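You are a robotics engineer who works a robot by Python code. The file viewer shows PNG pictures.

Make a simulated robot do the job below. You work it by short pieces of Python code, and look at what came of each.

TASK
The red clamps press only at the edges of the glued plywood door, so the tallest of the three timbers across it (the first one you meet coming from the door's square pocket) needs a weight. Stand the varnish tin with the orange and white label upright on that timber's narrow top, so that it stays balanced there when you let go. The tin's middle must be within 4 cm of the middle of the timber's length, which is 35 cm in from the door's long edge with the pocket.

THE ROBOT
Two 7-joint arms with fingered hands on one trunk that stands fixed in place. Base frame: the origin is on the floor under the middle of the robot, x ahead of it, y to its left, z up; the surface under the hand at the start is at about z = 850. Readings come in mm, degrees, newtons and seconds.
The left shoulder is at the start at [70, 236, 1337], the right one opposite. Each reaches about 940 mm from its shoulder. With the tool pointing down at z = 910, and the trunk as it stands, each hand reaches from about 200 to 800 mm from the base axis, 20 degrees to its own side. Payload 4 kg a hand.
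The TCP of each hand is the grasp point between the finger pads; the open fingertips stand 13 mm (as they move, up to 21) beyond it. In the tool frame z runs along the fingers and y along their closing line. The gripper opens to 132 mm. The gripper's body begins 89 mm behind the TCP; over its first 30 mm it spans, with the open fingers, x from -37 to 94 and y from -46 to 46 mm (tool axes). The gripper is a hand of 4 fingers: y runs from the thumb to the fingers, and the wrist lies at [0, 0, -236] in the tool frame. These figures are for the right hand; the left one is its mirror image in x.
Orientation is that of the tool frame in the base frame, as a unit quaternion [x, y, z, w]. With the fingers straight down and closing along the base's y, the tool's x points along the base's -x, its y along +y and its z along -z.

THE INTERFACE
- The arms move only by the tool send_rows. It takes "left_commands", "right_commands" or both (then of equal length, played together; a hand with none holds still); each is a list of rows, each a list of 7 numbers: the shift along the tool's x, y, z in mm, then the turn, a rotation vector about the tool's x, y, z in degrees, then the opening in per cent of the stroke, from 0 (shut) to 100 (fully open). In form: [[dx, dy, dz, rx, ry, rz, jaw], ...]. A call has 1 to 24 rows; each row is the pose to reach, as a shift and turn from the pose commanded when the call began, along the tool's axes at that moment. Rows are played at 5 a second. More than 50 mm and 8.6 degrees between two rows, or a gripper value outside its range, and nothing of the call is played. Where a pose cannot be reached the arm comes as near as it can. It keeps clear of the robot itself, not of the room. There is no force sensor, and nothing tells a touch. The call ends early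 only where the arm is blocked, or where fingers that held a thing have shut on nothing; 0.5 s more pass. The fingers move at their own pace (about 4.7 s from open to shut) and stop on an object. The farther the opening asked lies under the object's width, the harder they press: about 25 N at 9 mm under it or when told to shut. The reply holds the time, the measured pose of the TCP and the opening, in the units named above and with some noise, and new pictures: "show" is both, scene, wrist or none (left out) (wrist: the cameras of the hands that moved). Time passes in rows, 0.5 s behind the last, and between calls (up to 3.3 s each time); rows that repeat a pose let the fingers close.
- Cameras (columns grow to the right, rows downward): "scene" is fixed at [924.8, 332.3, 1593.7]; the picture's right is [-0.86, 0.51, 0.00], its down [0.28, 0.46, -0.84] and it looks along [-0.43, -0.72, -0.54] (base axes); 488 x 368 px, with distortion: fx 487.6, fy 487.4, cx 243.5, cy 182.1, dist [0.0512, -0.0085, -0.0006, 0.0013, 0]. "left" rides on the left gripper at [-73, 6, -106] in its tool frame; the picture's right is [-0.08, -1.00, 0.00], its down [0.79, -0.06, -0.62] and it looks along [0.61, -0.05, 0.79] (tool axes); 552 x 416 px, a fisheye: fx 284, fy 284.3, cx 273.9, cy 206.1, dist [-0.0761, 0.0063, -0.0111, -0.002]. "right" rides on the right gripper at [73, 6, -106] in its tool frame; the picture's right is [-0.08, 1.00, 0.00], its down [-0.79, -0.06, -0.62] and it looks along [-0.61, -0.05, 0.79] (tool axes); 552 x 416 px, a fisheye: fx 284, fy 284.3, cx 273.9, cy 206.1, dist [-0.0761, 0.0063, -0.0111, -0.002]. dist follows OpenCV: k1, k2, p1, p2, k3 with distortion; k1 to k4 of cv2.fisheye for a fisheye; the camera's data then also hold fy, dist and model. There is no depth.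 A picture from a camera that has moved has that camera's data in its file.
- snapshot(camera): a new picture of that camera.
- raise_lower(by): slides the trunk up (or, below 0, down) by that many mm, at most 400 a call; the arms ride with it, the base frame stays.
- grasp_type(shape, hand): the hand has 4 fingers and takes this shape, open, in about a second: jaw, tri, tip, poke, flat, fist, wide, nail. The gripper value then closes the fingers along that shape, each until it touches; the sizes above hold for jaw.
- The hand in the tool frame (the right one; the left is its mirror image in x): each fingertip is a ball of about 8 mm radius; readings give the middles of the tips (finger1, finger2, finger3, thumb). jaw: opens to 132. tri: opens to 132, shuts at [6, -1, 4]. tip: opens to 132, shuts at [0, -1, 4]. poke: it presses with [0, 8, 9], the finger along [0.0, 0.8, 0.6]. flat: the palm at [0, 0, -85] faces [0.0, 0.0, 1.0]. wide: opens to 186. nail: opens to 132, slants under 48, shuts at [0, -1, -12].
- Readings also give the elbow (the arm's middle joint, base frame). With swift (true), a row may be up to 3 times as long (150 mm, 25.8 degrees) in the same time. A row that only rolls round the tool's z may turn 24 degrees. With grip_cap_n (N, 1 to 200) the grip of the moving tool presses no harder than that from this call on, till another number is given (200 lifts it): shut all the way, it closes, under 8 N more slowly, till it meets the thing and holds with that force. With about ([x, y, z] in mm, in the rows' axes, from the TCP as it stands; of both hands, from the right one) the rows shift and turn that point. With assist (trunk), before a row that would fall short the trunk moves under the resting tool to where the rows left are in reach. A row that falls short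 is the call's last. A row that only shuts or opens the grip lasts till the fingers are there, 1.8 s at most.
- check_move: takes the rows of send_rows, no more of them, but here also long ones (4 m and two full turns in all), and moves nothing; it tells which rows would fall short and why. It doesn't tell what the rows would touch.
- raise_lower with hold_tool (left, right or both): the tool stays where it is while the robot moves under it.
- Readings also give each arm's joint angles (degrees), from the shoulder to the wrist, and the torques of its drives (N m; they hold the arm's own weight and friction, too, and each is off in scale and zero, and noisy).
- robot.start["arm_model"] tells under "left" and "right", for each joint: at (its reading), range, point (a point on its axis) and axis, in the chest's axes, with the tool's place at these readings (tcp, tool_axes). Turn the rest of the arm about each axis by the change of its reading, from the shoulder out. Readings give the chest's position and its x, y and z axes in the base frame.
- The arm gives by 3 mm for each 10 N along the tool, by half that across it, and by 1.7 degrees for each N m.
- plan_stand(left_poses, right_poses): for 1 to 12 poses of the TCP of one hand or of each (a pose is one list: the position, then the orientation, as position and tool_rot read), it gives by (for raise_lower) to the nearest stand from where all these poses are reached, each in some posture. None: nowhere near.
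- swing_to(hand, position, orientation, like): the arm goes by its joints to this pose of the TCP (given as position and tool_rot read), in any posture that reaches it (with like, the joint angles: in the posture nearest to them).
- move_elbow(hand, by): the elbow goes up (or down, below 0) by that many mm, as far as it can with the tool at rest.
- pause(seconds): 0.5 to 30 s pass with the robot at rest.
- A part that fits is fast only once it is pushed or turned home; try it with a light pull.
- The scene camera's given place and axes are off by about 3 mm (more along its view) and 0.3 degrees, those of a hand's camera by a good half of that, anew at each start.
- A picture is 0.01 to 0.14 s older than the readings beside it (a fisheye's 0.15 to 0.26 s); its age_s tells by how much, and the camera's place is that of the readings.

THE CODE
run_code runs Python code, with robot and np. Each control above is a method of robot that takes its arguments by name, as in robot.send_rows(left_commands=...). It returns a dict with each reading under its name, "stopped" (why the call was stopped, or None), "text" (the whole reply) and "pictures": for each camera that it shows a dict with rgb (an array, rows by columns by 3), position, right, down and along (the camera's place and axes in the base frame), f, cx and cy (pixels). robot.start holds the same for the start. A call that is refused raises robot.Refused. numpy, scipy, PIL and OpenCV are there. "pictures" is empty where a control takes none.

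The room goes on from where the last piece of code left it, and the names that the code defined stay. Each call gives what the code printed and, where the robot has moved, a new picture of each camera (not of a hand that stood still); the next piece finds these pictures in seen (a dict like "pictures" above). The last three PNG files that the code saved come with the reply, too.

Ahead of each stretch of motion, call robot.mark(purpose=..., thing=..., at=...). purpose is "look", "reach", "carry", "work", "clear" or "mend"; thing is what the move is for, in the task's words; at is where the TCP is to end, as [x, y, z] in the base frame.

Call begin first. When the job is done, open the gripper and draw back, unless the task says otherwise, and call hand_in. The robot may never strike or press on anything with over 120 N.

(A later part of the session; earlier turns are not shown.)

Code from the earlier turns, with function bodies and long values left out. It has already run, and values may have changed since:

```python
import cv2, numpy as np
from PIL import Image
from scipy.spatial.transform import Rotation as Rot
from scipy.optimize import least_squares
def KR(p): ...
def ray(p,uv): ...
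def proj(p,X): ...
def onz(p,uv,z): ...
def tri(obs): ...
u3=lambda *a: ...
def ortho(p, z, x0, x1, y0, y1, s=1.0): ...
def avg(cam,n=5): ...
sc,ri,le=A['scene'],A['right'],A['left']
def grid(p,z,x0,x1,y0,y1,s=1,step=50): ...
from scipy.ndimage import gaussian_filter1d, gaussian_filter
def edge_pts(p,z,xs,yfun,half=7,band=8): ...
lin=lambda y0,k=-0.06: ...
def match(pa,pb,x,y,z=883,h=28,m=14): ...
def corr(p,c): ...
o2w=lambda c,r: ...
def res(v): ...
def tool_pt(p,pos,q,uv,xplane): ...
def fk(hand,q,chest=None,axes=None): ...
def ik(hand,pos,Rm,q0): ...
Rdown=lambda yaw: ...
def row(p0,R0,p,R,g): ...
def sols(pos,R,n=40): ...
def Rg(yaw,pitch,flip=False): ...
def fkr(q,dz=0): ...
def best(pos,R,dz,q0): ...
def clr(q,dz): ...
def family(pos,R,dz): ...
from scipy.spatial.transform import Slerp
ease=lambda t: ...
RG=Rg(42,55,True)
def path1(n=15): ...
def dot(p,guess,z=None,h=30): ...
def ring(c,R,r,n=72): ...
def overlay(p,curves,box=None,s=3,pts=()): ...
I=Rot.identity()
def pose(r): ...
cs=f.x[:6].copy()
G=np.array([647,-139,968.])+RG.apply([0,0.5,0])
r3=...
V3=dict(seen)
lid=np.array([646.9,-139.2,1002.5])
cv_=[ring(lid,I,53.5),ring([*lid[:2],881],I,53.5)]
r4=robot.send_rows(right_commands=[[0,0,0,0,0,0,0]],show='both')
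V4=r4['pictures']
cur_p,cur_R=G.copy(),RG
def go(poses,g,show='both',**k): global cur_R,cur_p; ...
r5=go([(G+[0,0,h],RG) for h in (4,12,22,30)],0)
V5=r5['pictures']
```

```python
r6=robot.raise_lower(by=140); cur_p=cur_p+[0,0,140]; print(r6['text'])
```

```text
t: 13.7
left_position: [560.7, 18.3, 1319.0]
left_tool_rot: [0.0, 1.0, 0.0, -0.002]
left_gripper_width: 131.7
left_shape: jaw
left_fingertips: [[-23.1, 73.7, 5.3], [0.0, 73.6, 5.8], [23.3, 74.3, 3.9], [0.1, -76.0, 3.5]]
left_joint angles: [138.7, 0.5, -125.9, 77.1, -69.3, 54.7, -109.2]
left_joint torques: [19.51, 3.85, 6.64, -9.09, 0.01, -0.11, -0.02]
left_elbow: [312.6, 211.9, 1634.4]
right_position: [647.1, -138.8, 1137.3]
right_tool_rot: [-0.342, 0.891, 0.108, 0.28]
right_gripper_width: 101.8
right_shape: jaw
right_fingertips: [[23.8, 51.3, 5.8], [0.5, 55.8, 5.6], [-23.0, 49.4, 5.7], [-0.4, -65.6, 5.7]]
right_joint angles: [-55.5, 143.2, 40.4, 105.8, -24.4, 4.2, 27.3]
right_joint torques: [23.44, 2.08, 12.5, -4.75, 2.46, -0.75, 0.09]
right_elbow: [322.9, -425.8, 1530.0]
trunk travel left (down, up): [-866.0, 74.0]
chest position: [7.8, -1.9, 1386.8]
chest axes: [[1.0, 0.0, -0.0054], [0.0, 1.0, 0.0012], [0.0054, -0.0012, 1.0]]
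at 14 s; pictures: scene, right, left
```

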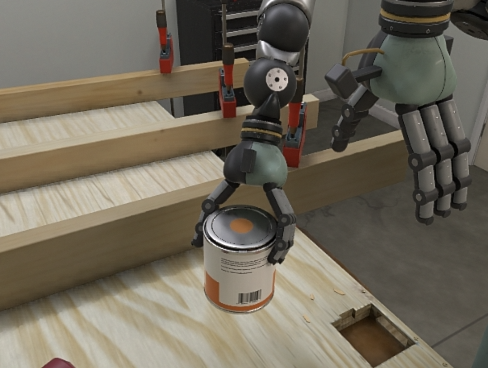

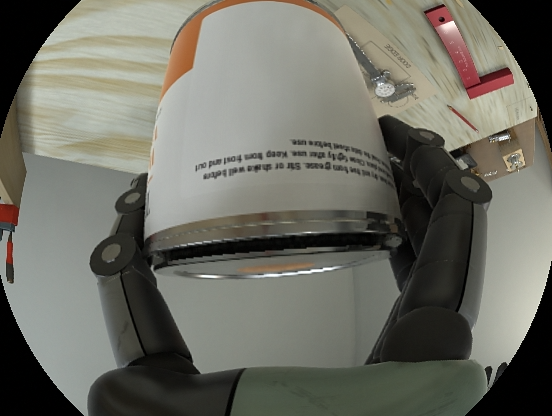

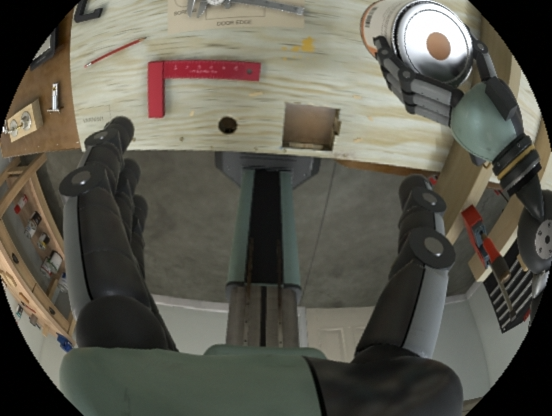

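```python
from scipy.ndimage import map_coordinates
V6=dict(seen)
def toolcam(p,r):
    pp,RR=pose(r);q=dict(p);q['position']=RR.inv().apply(p['position']-pp)
    for k in ['right','down','along']:q[k]=RR.inv().apply(p[k])
    return q
TCAM=toolcam(V3['right'],r3); print(TCAM['position'])
p3,R3=pose(r3); Rt=R3.inv()*Rot.from_euler('z',42,degrees=True); base3=R3.inv().apply(np.array([646.7,-139.3,881.5])-p3)
a,h=np.meshgrid(np.radians(np.arange(126,234,.5)),np.arange(3,112,.6))
L=np.c_[52.5*np.cos(a).ravel(),52.5*np.sin(a).ravel(),h.ravel()]
uv0=proj(TCAM,base3+Rt.apply(L)); ok=uv0[:,1]>3; L=L[ok];uv0=uv0[ok]
def feat(im,s):
    g=np.log(im[...,2].astype(float)+25); return gaussian_filter(g,s)-gaussian_filter(g,s*3+2)
def tinpose(im,x=np.zeros(6)):
    for s in (3,1.5,.8):
        ref=map_coordinates(feat(V3['right']['rgb'],s),uv0.T[::-1],order=1);F=feat(im,s)
        def r(v):
            X=base3+Rt.apply(Rot.from_rotvec(np.radians(v[3:])).apply(L)+v[:3])
            return map_coordinates(F,proj(TCAM,X).T[::-1],order=1,mode='nearest')-ref
        o=least_squares(r,x,loss='soft_l1',f_scale=.03,max_nfev=30);x=o.x
    return x,base3+Rt.apply(x[:3]),Rt*Rot.from_rotvec(np.radians(x[3:])),o.fun.std()/ref.std()
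print(base3)
for V in (V4,V5,V6):
    x,b,Rb,e=tinpose(V['right']['rgb']);print(x,b,round(e,2))
def tincurves(r,b,Rb):
    pp,RR=pose(r);B=pp+RR.apply(b);Rw=RR*Rb;up=Rw.apply([0,0,1])
    print('base',B,'mid',B+60*up,'top',B+121*up,'lean deg',np.degrees(up[:2]))
    return [ring(B,Rw,53.5),ring(B+121*up,Rw,53.5),ring(B+121*up,Rw,16,24)]
cv6=tincurves(r6,b,Rb)
Image.fromarray(overlay(V6['right'],cv6)).save('a.png')
Image.fromarray(overlay(corr(V6['scene'],cs),cv6,(170,160,320,330),6)).save('b.png')
```

```text
[  71.2    5.7 -107. ]
[48.9 -0.3 72. ]
[-0.2 -1.2  0.8 -0.6  0.1 -0.1] [48.6 -1.5 71.3] 0.14
[-0.  -4.2  0.7 -1.8 -0.2 -0.7] [48.6 -4.4 71.4] 0.2
[ 0.3 -5.   0.5 -1.9 -0.3 -0.7] [48.4 -5.2 71.8] 0.2
base [ 651.6 -141.7 1050.8] mid [ 650.2 -140.5 1110.7] top [ 648.8 -139.2 1171.7] lean deg [-1.3  1.2]
at 14 s; pictures: a.png, b.png
```

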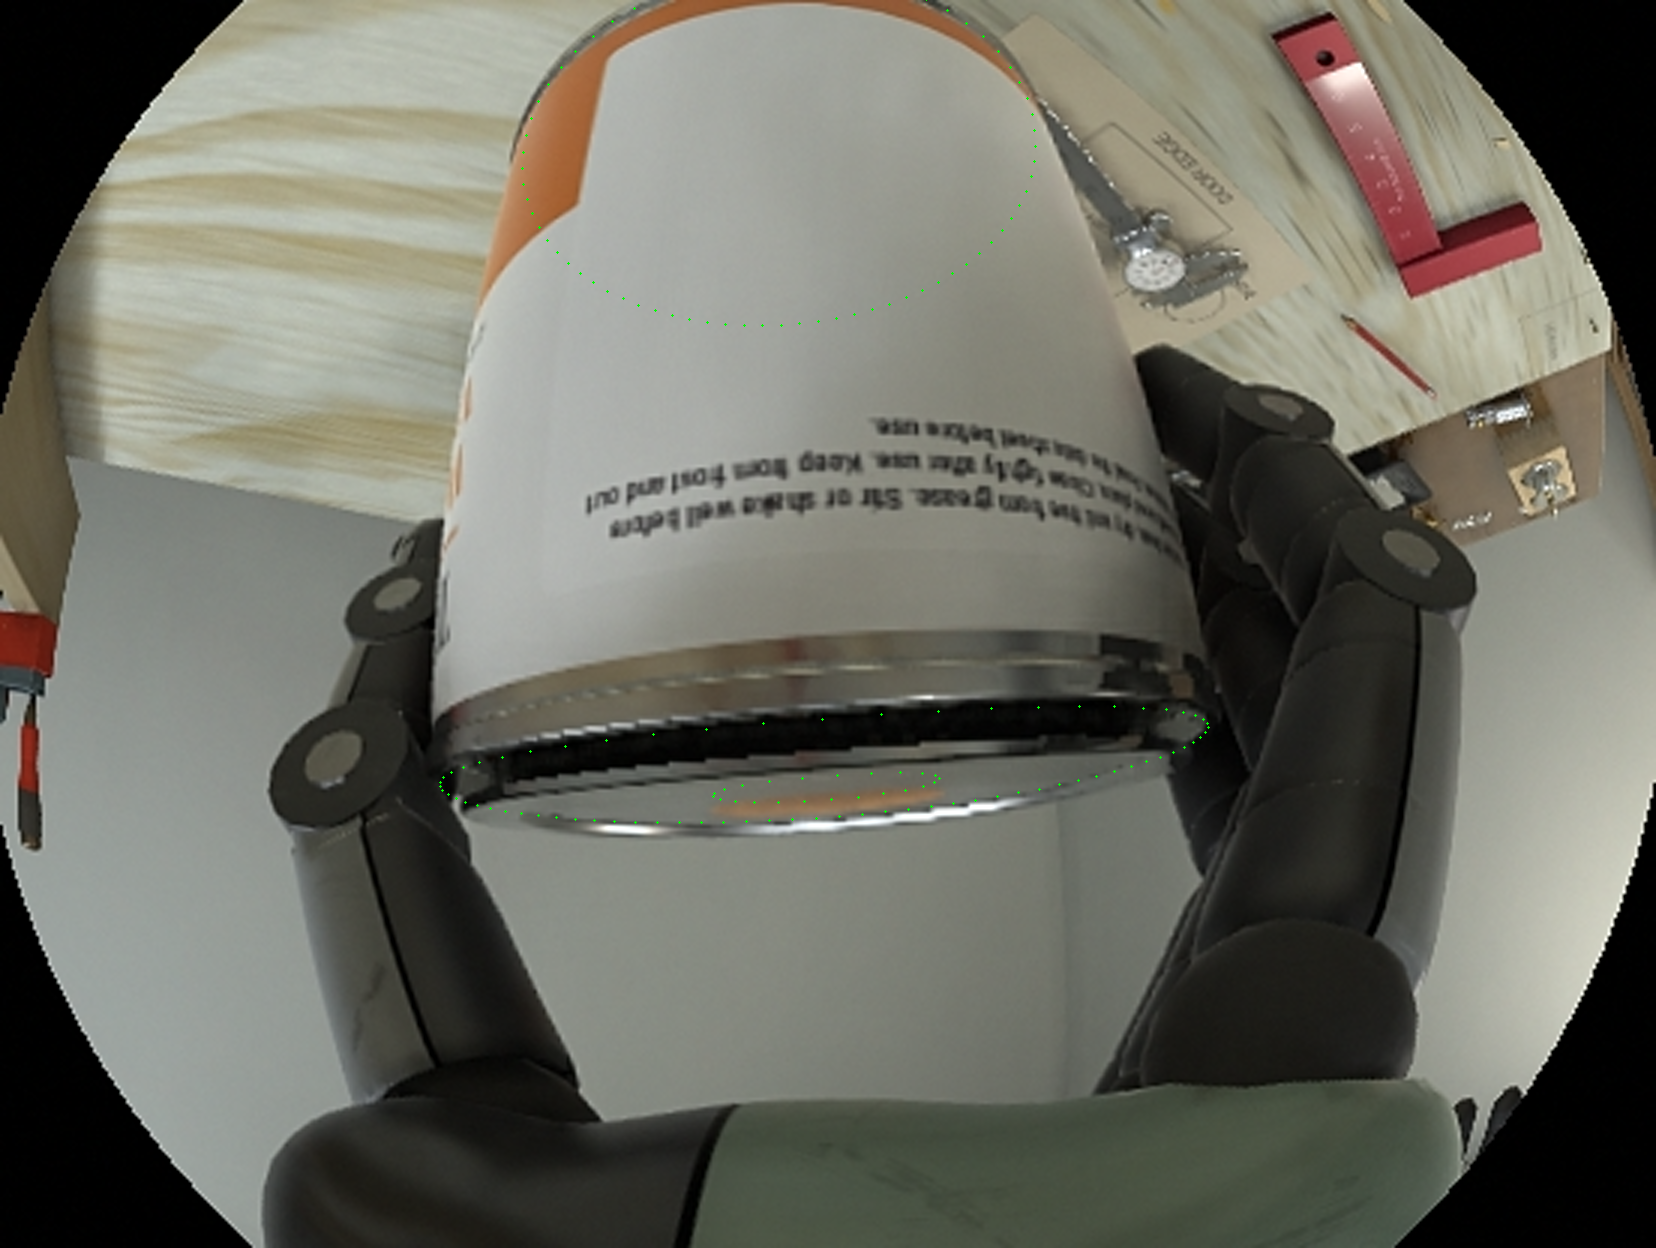

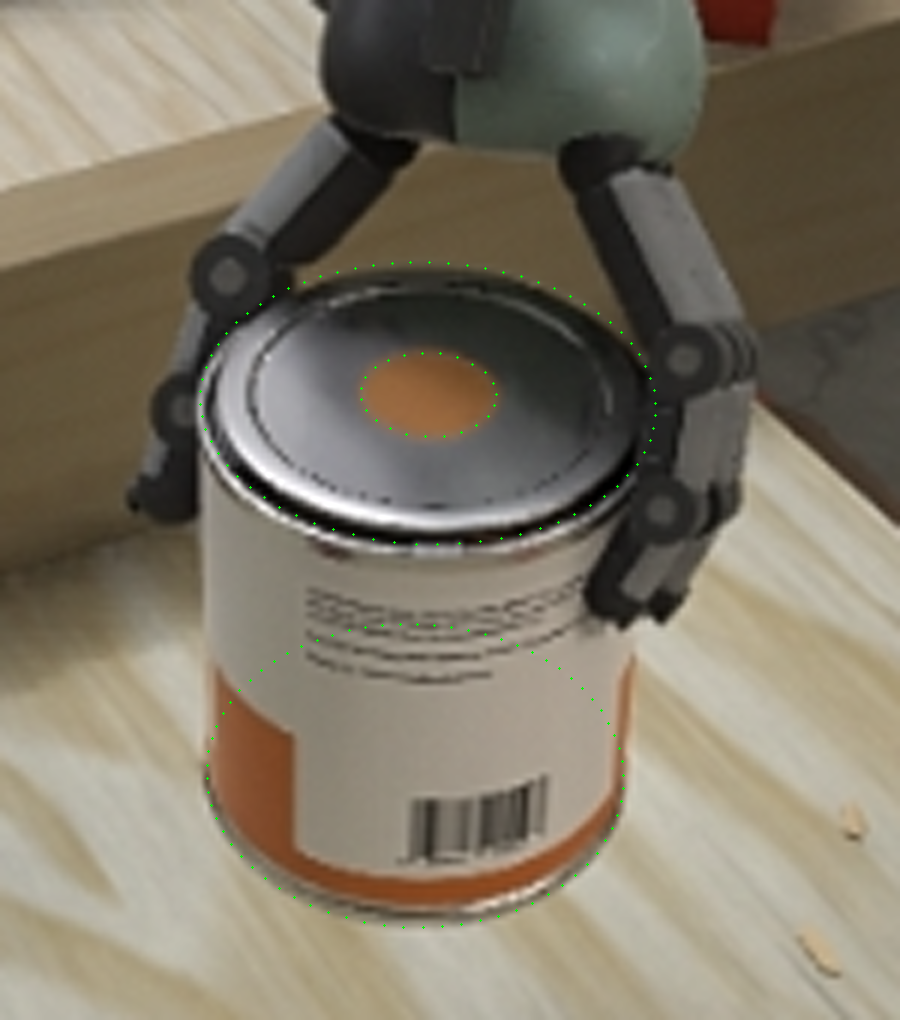

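```python
def place_pose(B,b,Rb,yaw=24):
    R=Rot.from_euler('z',yaw,degrees=True)*Rb.inv(); return np.array(B,float)-R.apply(b),R
pT,RT=place_pose([698,-475.5,1016+20],b,Rb); print(pT)
n=15; sl=Slerp([0,1],Rot.concatenate([cur_R,RT]))
PB=[(cur_p+(pT-cur_p)*np.array([s,s,s**5]),sl(s)) for s in [ease(i/n) for i in range(1,n+1)]]
t=robot.check_move(right_commands=[row(cur_p,cur_R,p,R,0) for p,R in PB+[(pT-[0,0,24],RT)]])['text'];print(t)
if t.startswith('every'):
    robot.mark(purpose="carry",thing="varnish tin onto the tallest timber's top",at=(pT-[0,0,20]).tolist())
    r7=go(PB,0);V7=r7['pictures']
    x,b,Rb,e=tinpose(V7['right']['rgb'],x);print(x,b,round(e,2))
    cv7=tincurves(r7,b,Rb)
    TL=lambda off,z:np.array([[xx,-475.85-.0615*(xx-700)+off,z] for xx in range(350,1300,10)])
    tim=[TL(23.4,1015.8),TL(-23.4,1015.8),TL(23.4,881.1)]
    Image.fromarray(overlay(V7['right'],cv7+tim)).save('a.png')
    Image.fromarray(overlay(corr(V7['scene'],cs),cv7+tim,(50,90,220,270),6)).save('b.png')
```

```text
[ 696.  -473.7 1122.7]
every row is in reach
right fingertips at the last pose, as now bent (base frame): [[660.0, -433.0, 1083.0], [676.0, -423.0, 1096.0], [695.0, -420.0, 1109.0], [726.0, -533.0, 1093.0]]
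stopped None
t: 17.0
right_position: [696.6, -474.0, 1122.7]
right_tool_rot: [-0.201, 0.934, 0.077, 0.287]
right_gripper_width: 103.0
right_shape: jaw
right_fingertips: [[23.8, 51.3, 5.8], [-0.4, 54.5, 6.1], [-23.0, 49.4, 5.7], [0.1, -67.6, 5.5]]
right_joint angles: [-53.9, 124.8, 25.4, 77.9, -21.9, 25.7, 11.4]
right_joint torques: [21.89, 9.61, 11.34, -6.49, 2.68, -0.27, 0.02]
right_elbow: [253.4, -512.5, 1485.4]
right joints allow a turn about the tool's z of: [170.0, -210.0]
trunk travel left (down, up): [-866.0, 74.0]
chest position: [6.4, -3.0, 1386.7]
chest axes: [[1.0, 0.0, -0.005], [0.0, 1.0, 0.0027], [0.005, -0.0027, 1.0]]
err [ 0.6 -0.3  0. ] [-0.3  0.1  0.1]
[ 0.3 -6.1  0.1 -2.3 -0.2 -0.9] [48.6 -6.3 72. ] 0.26
base [ 698.9 -477.2 1035.7] mid [ 698.9 -476.5 1095.7] top [ 699.  -475.9 1156.7] lean deg [0.  0.6]
at 17 s; pictures: scene, right, a.png, b.png
```

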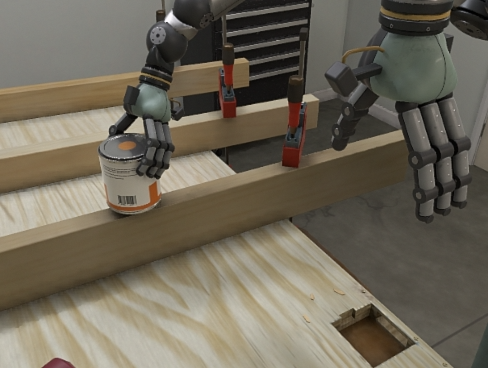

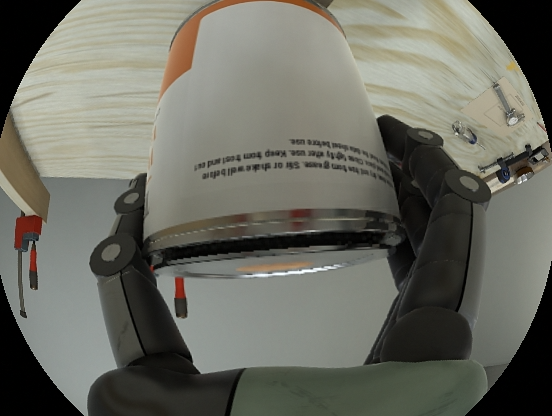

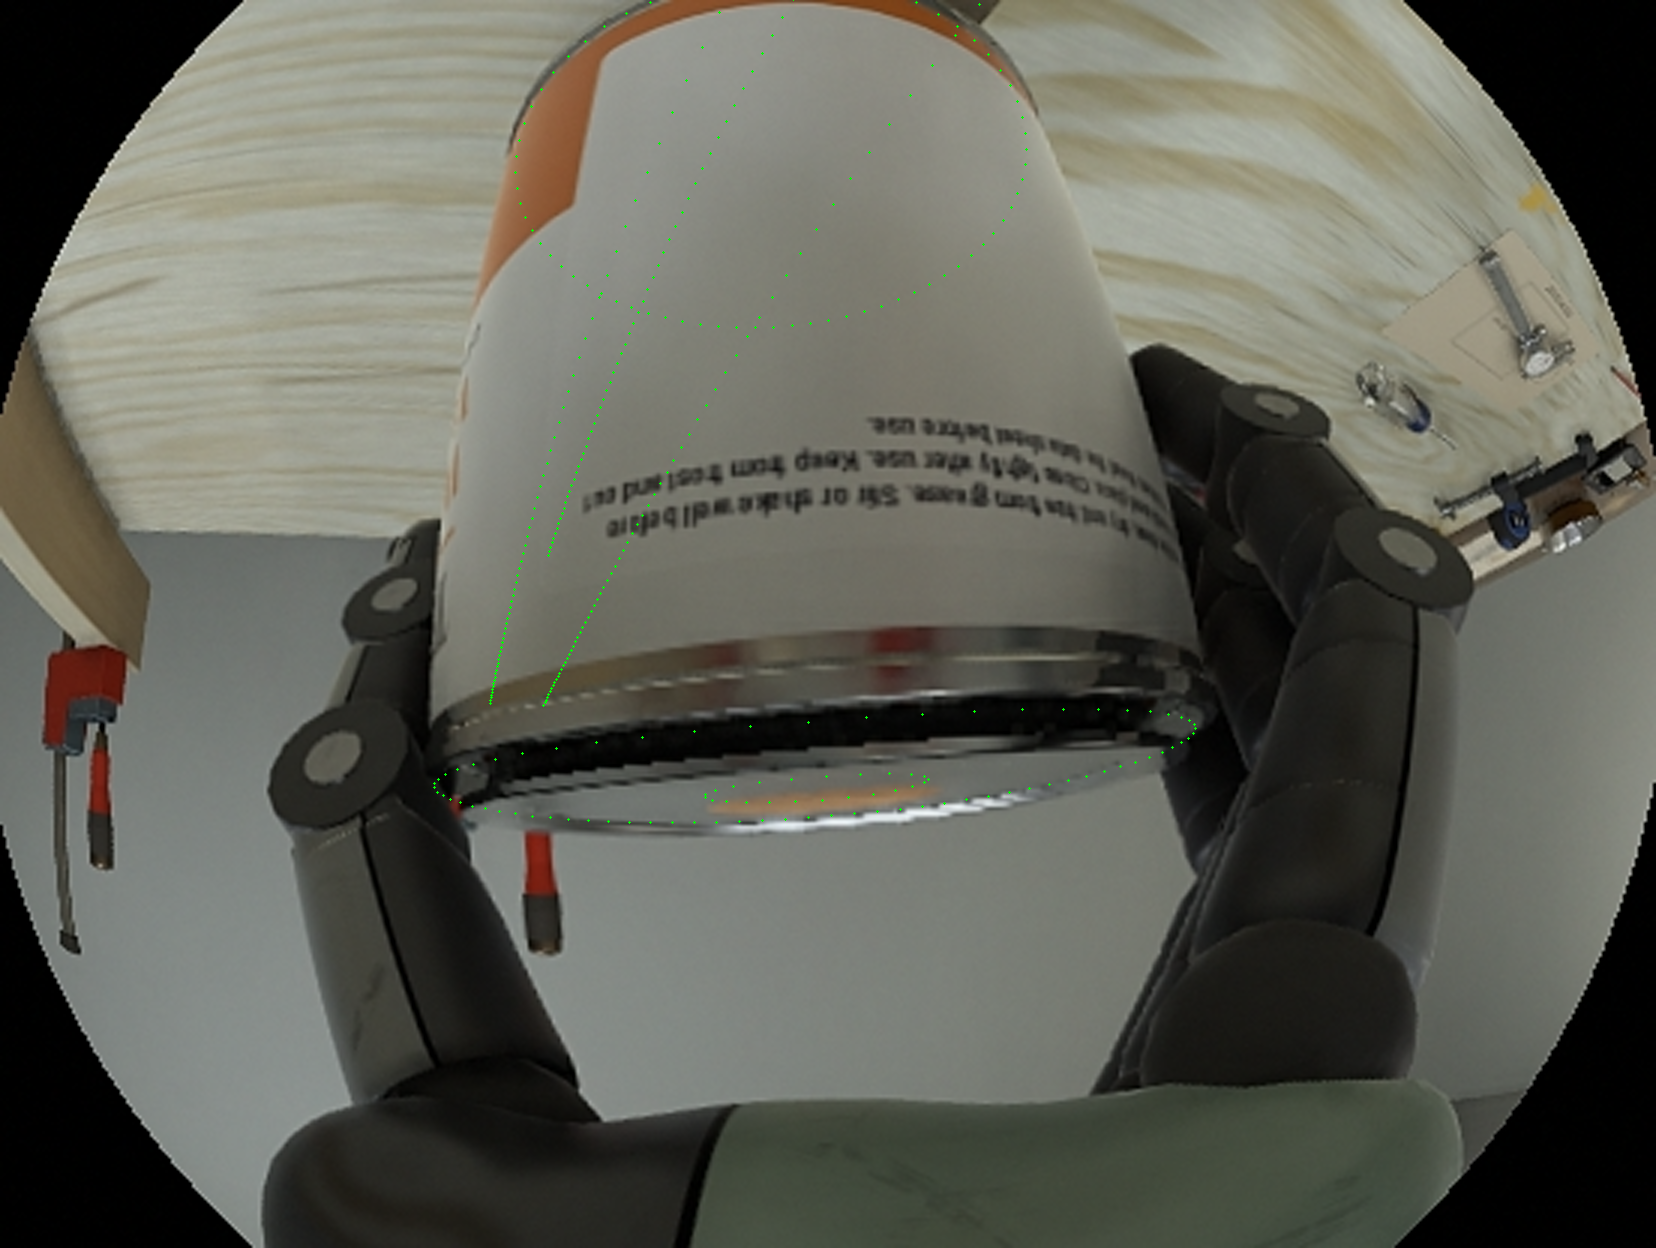

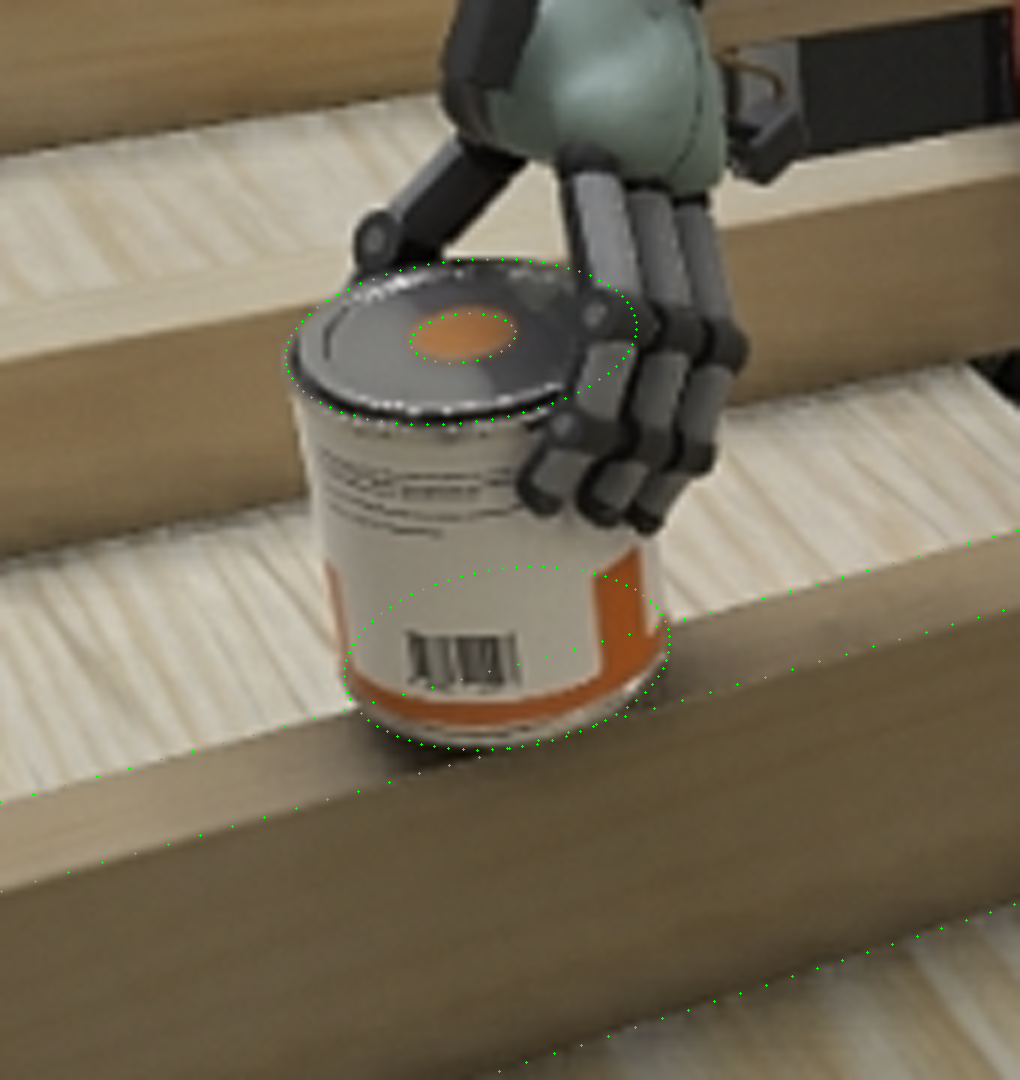

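```python
Xe=onz(V7['right'],[u3(998,3),u3(984,21)],1016);print(Xe,Xe[:,1]-(-475.85-.0615*(Xe[:,0]-700)+23.4))
pT,RT=place_pose([698,-474,1016],b,Rb,23.8)
sl=Slerp([0,1],Rot.concatenate([cur_R,RT]))
PC=[(cur_p+(pT-cur_p)*np.array([a_,a_,s]),sl(a_)) for a_,s in [(.4,.2),(.8,.45),(1,.65),(1,.8),(1,.91),(1,1)]]
r8=go(PC,0);V8=r8['pictures']
x,b,Rb,e=tinpose(V8['right']['rgb'],x);print(x,b,round(e,2))
cv8=tincurves(r8,b,Rb)
Image.fromarray(overlay(V8['right'],cv8+tim)).save('a.png')
Image.fromarray(overlay(corr(V8['scene'],cs),cv8+tim,(50,90,220,270),6)).save('b.png')
```

```text
[[ 647.8 -446.2 1016. ]
 [ 653.7 -446.4 1016. ]] [3.  3.2]
stopped None
t: 18.4
right_position: [695.8, -472.4, 1103.9]
right_tool_rot: [-0.198, 0.933, 0.081, 0.289]
right_gripper_width: 103.0
right_shape: jaw
right_fingertips: [[23.8, 51.3, 5.8], [-0.4, 54.5, 6.1], [-23.0, 49.4, 5.7], [0.1, -67.6, 5.5]]
right_joint angles: [-56.9, 124.6, 26.0, 77.2, -19.6, 25.3, 11.6]
right_joint torques: [20.4, 9.16, 11.18, -5.43, 2.51, -0.15, 0.07]
right_elbow: [258.9, -515.8, 1476.6]
right joints allow a turn about the tool's z of: [170.0, -210.0]
trunk travel left (down, up): [-866.0, 74.0]
chest position: [6.1, -3.0, 1386.7]
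chest axes: [[1.0, 0.0, -0.0048], [0.0, 1.0, 0.0027], [0.0048, -0.0027, 1.0]]
err [ 0.1 -0.6  0.8] [-0.  -0.1 -0.1]
[ 0.2 -6.   0.2 -2.3 -0.2 -1. ] [48.6 -6.3 72. ] 0.28
base [ 698.2 -474.7 1016.9] mid [ 698.2 -474.7 1076.9] top [ 698.1 -474.6 1137.9] lean deg [-0.1  0. ]
at 18 s; pictures: scene, right, a.png, b.png
```

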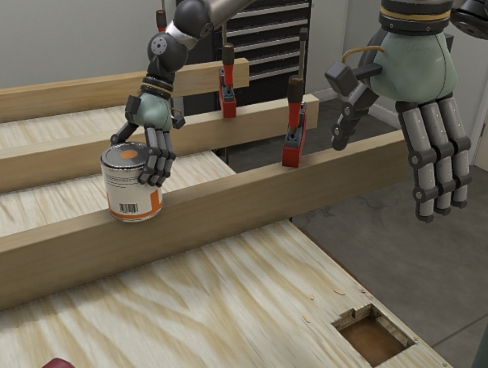

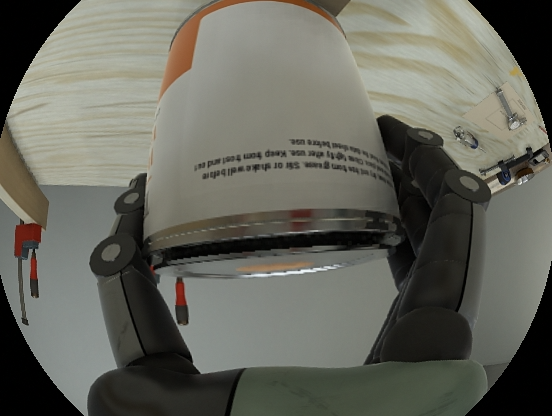

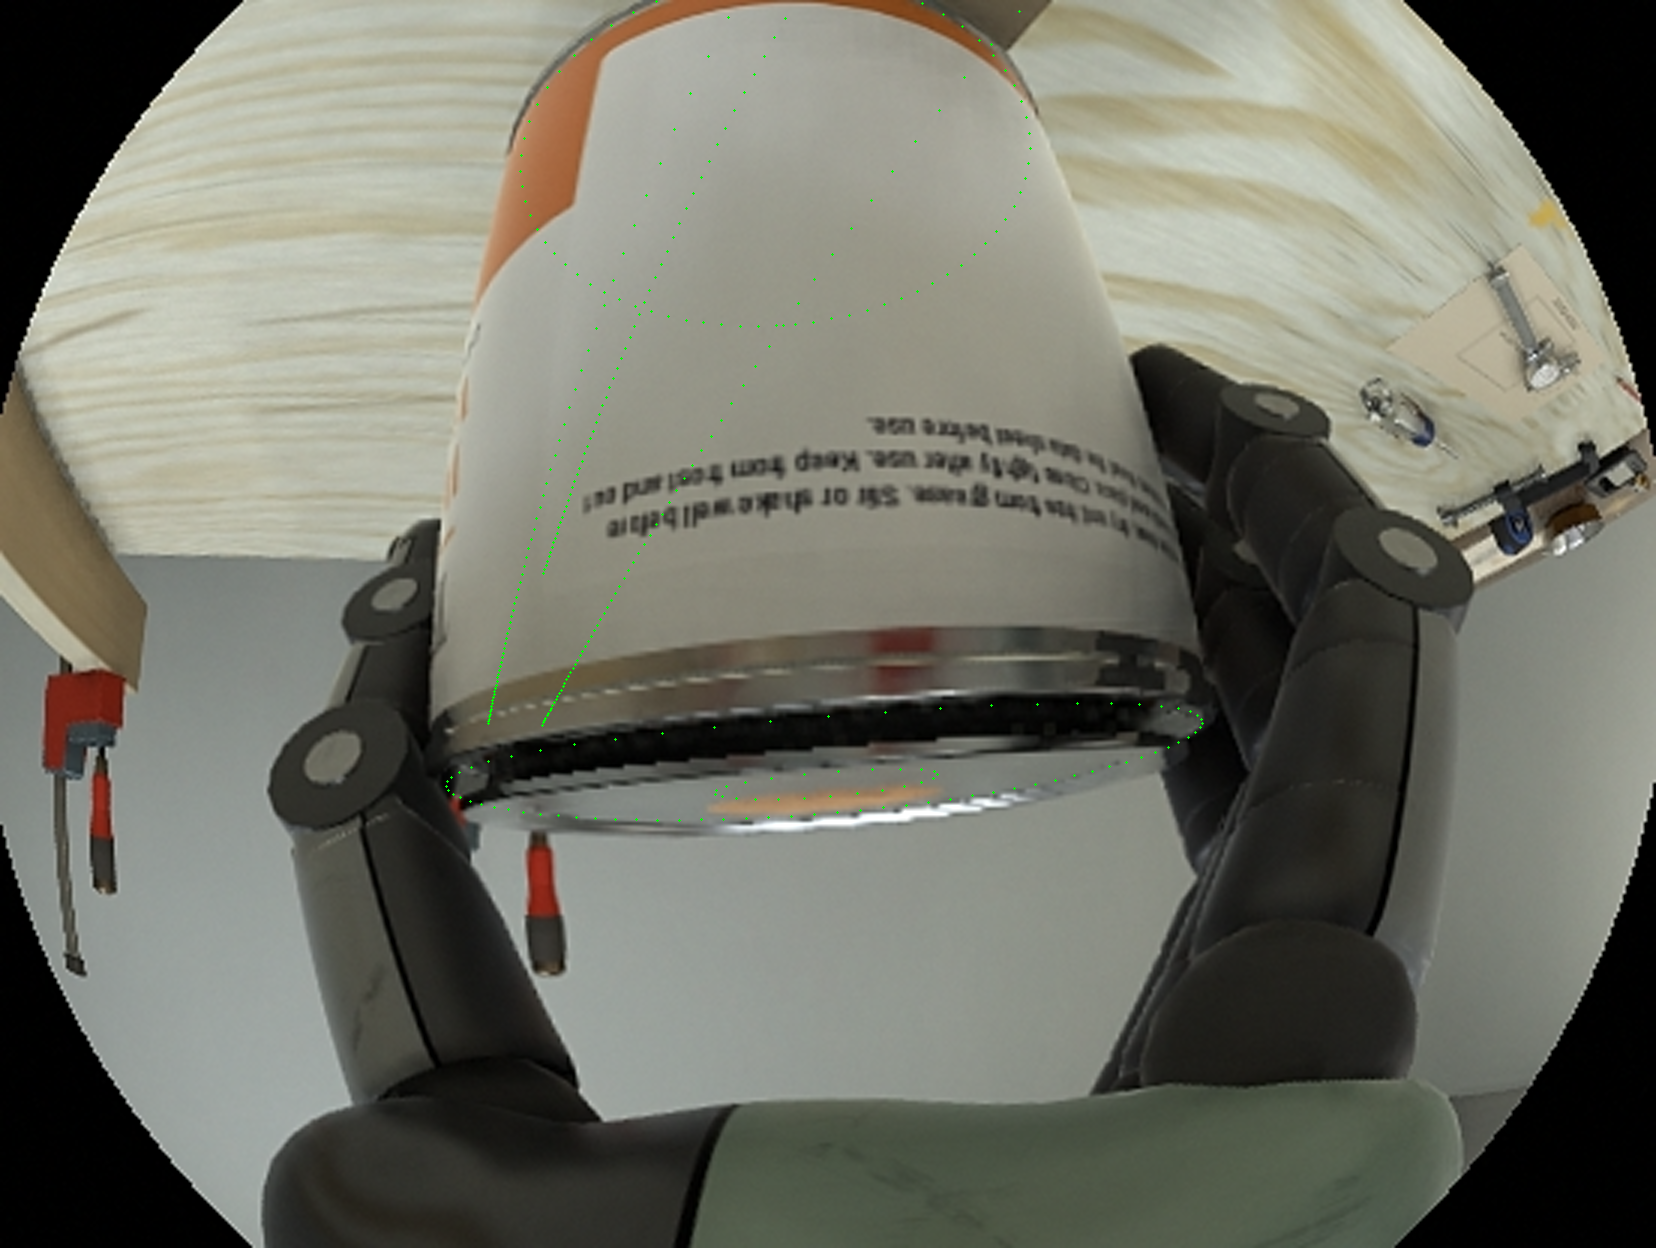

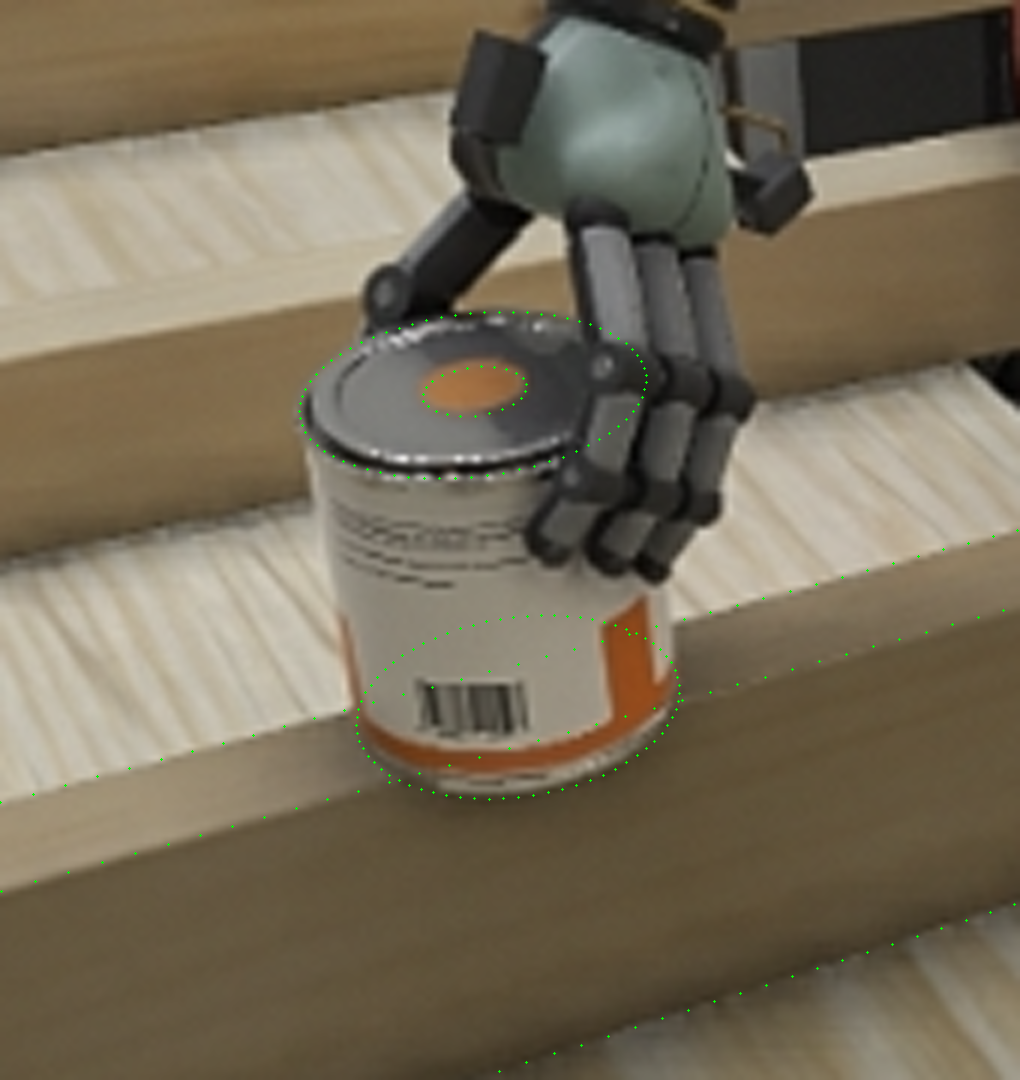

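```python
Xe=onz(V8['right'],[u3(1048,3),u3(1010,48)],1016);print(Xe[:,1]-(-475.85-.0615*(Xe[:,0]-700)+23.4))
r9=go([(cur_p+[0,1,-1.5],cur_R),(cur_p+[0,1,-3],cur_R)],0);V9=r9['pictures']
x,b,Rb,e=tinpose(V9['right']['rgb'],x);print(x,b,round(e,2))
cv9=tincurves(r9,b,Rb)
```

```text
[3.4 3.5]
stopped None
t: 18.9
right_position: [694.9, -472.7, 1104.6]
right_tool_rot: [-0.199, 0.933, 0.082, 0.29]
right_gripper_width: 102.7
right_shape: jaw
right_fingertips: [[23.8, 51.3, 5.8], [-0.4, 54.5, 6.1], [-23.0, 49.4, 5.7], [0.1, -67.6, 5.5]]
right_joint angles: [-57.0, 124.6, 26.1, 77.3, -19.5, 25.1, 11.7]
right_joint torques: [17.29, 9.55, 9.27, -3.69, 1.79, 0.31, 0.06]
right_elbow: [258.9, -515.8, 1476.6]
right joints allow a turn about the tool's z of: [170.0, -210.0]
trunk travel left (down, up): [-866.0, 74.0]
chest position: [5.1, -3.8, 1387.0]
chest axes: [[1.0, -0.0002, -0.0041], [0.0002, 1.0, 0.0025], [0.0041, -0.0025, 1.0]]
err [-0.8 -1.9  4.5] [ 0.1 -0.2  0. ]
[-0.1 -6.1  0.4 -2.3 -0.1 -1. ] [48.8 -6.4 71.6] 0.28
base [ 697.3 -475.  1017.8] mid [ 697.2 -475.  1077.8] top [ 697.2 -475.1 1138.8] lean deg [-0. -0.]
at 19 s; pictures: scene
```

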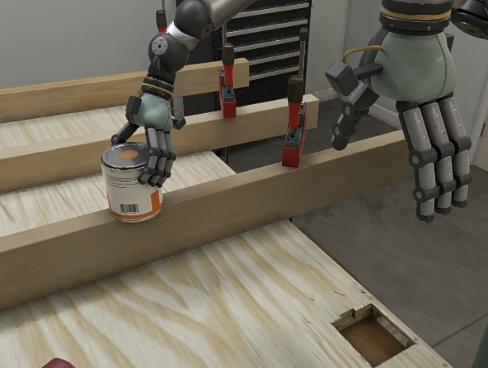

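```python
pm,_=pose(r9); zt_=cur_R.apply([0,0,1]); yt_=cur_R.apply([0,1,0])
END=pm-110*zt_+np.array([-25,0,25])
robot.mark(purpose="clear",thing="varnish tin on the tallest timber",at=END.tolist())
c0=cur_p.copy()
PD=[(c0+(pm-c0)*a_-yt_*d_-zt_*e_,cur_R) for a_,d_,e_ in [(.2,0,0),(.45,.3,0),(.7,.8,0),(.9,1.3,0),(1,1.5,.5),(1,1.5,1.5),(1,1.5,3)]]
r10=go(PD,100);V10=r10['pictures']
x,b,Rb,e=tinpose(V10['right']['rgb'],x);print(x,b,round(e,2))
cv10=tincurves(r10,b,Rb)
Image.fromarray(overlay(V10['right'],cv10+tim,s=2)).save('a.png')
Image.fromarray(overlay(corr(V10['scene'],cs),cv10+tim,(50,90,220,270),5)).save('b.png')
```

```text
stopped None
t: 21.6
right_position: [693.9, -475.0, 1109.0]
right_tool_rot: [-0.198, 0.933, 0.081, 0.289]
right_gripper_width: 131.8
right_shape: jaw
right_fingertips: [[22.0, 74.0, 4.7], [-0.2, 74.1, 5.8], [-22.4, 74.0, 6.3], [0.7, -75.5, 3.8]]
right_joint angles: [-56.2, 124.4, 25.6, 77.2, -19.9, 25.7, 11.4]
right_joint torques: [16.83, 8.05, 7.56, -4.01, 1.06, -0.05, 0.05]
right_elbow: [257.2, -516.6, 1479.3]
right joints allow a turn about the tool's z of: [170.0, -210.0]
trunk travel left (down, up): [-866.0, 74.0]
chest position: [4.3, -1.9, 1386.1]
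chest axes: [[1.0, 0.0, -0.0038], [0.0, 1.0, 0.0019], [0.0038, -0.0019, 1.0]]
err [-0.1 -0.1  2. ] [-0.  -0.1 -0.1]
[ 2.8 -1.9 -3.2 -2.2 -0.2 -1. ] [48.4 -2.2 76.2] 0.29
base [ 696.9 -472.4 1018.7] mid [ 696.9 -472.4 1078.7] top [ 696.9 -472.5 1139.7] lean deg [-0. -0.]
at 22 s; pictures: scene, right, a.png, b.png
```

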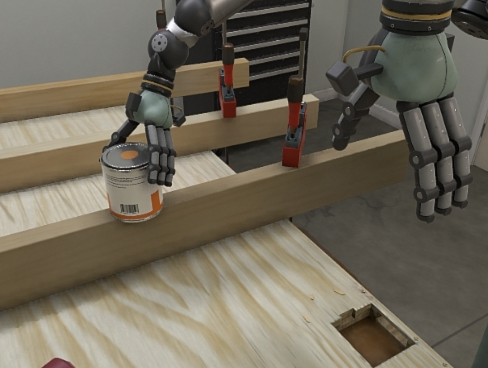

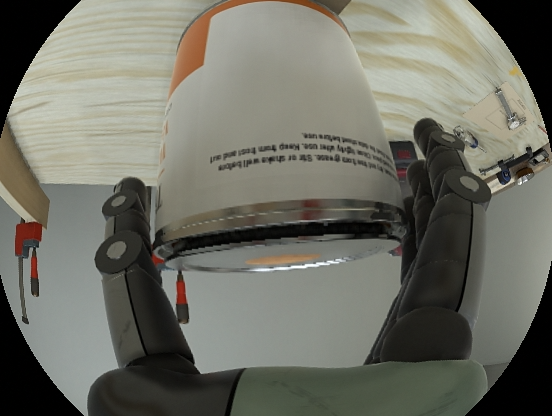

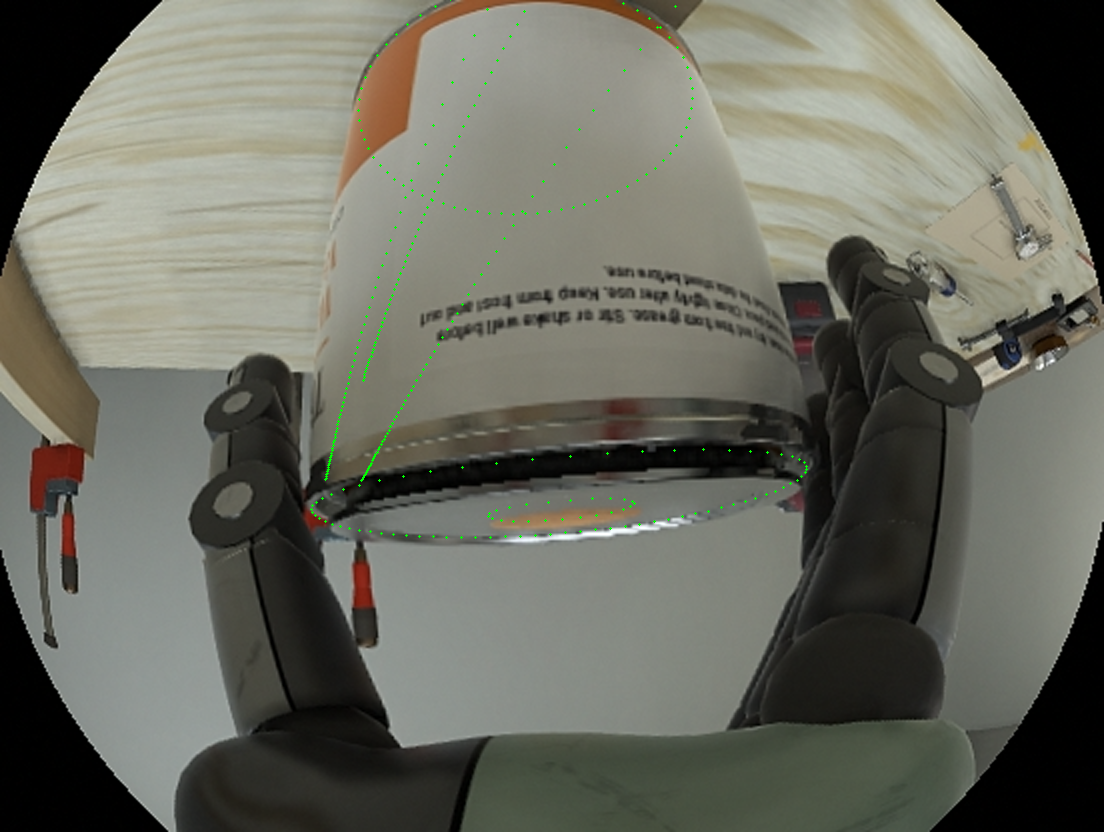

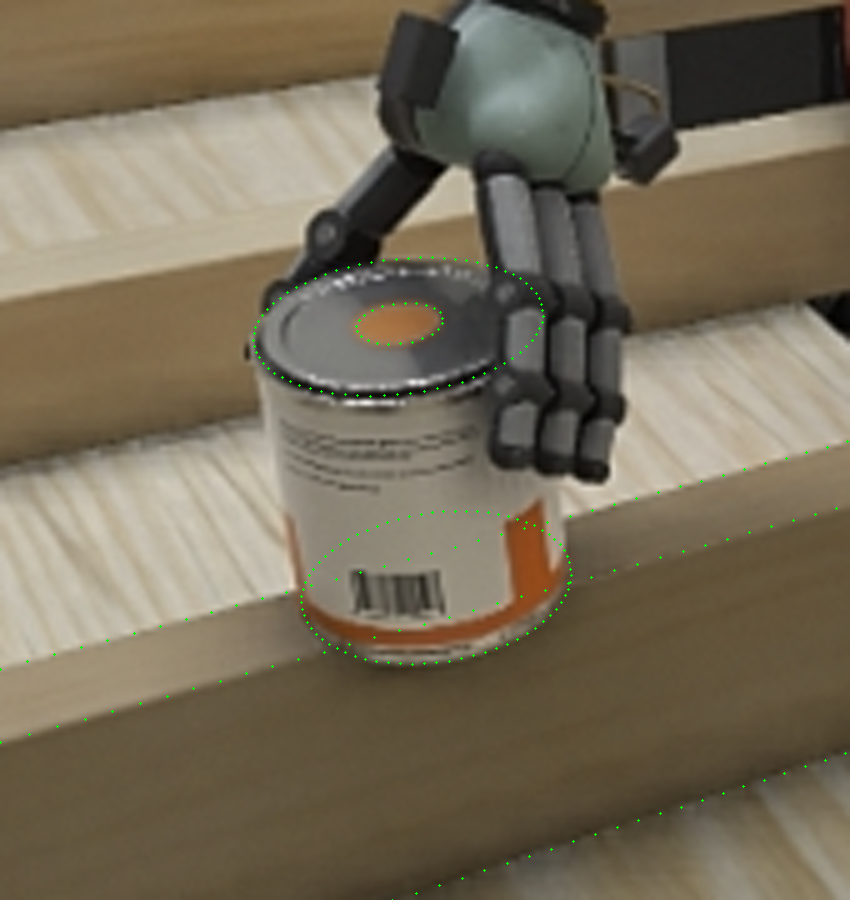

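```python
c0=cur_p.copy(); END=c0-160*zt_
PE=[(c0+(END-c0)*ease(i/9),cur_R) for i in range(1,10)]
q=np.array(r10['right_joint angles'])
for p,R in PE[2::3]:
    q,e=best(p,R,50,q);print(q.round(0),round(e,1),clr(q,50))
t=robot.check_move(right_commands=[row(cur_p,cur_R,p,R,100) for p,R in PE])['text'];print(t)
if t.startswith('every'):
    robot.mark(purpose="clear",thing="varnish tin on the tallest timber",at=END.tolist())
    r11=go(PE,100)
    V11={c:robot.snapshot(camera=c)['pictures'][c] for c in ('right','scene')}
    g_=np.array([697,-473,1139.5]); cams=(V11['right'],corr(V11['scene'],cs))
    top,er=tri([(p,dot(p,g_,h=24)[0]) for p in cams]);print('lid',top,er)
    cv11=[ring(top,I,53.5),ring(top-[0,0,121],I,53.5)]
    Image.fromarray(overlay(V11['right'],cv11+tim)).save('a.png')
    Image.fromarray(np.hstack([overlay(sc,[],s=2),overlay(V11['scene'],[],s=2)])).save('b.png')
```

```text
[-47. 125.  16.  80. -17.  29.  14.] 0.0 [229, 164]
[-34. 116.  20.  84. -37.  29.   3.] 0.0 [265, 171]
[-26. 114.  19.  85. -45.  31.  -1.] 0.0 [267, 184]
every row is in reach
right fingertips at the last pose, as now bent (base frame): [[567.0, -457.0, 1225.0], [584.0, -450.0, 1238.0], [602.0, -442.0, 1250.0], [646.0, -585.0, 1233.0]]
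stopped None
t: 23.8
right_position: [613.3, -519.5, 1238.5]
right_tool_rot: [-0.198, 0.933, 0.082, 0.289]
right_gripper_width: 131.9
right_shape: jaw
right_fingertips: [[22.0, 74.0, 4.7], [-0.2, 74.1, 5.8], [-22.4, 74.0, 6.3], [0.7, -75.5, 3.8]]
right_joint angles: [-22.7, 115.1, 14.8, 86.6, -42.8, 30.9, 0.8]
right_joint torques: [11.36, 15.98, 9.22, -3.53, 1.15, 0.18, 0.11]
right_elbow: [156.2, -546.7, 1517.1]
right joints allow a turn about the tool's z of: [180.0, -210.0]
trunk travel left (down, up): [-866.0, 74.0]
chest position: [4.7, -3.7, 1386.4]
chest axes: [[1.0, 0.0, -0.0032], [0.0, 1.0, 0.0022], [0.0032, -0.0022, 1.0]]
err [ 0.1 -1.9  0.2] [ 0.1 -0.1 -0.1]
lid [ 696.9 -473.  1138.6] [array([-0.9,  1.1]), array([0.6, 0.4])]
at 24 s; pictures: scene, right, a.png, b.png
```

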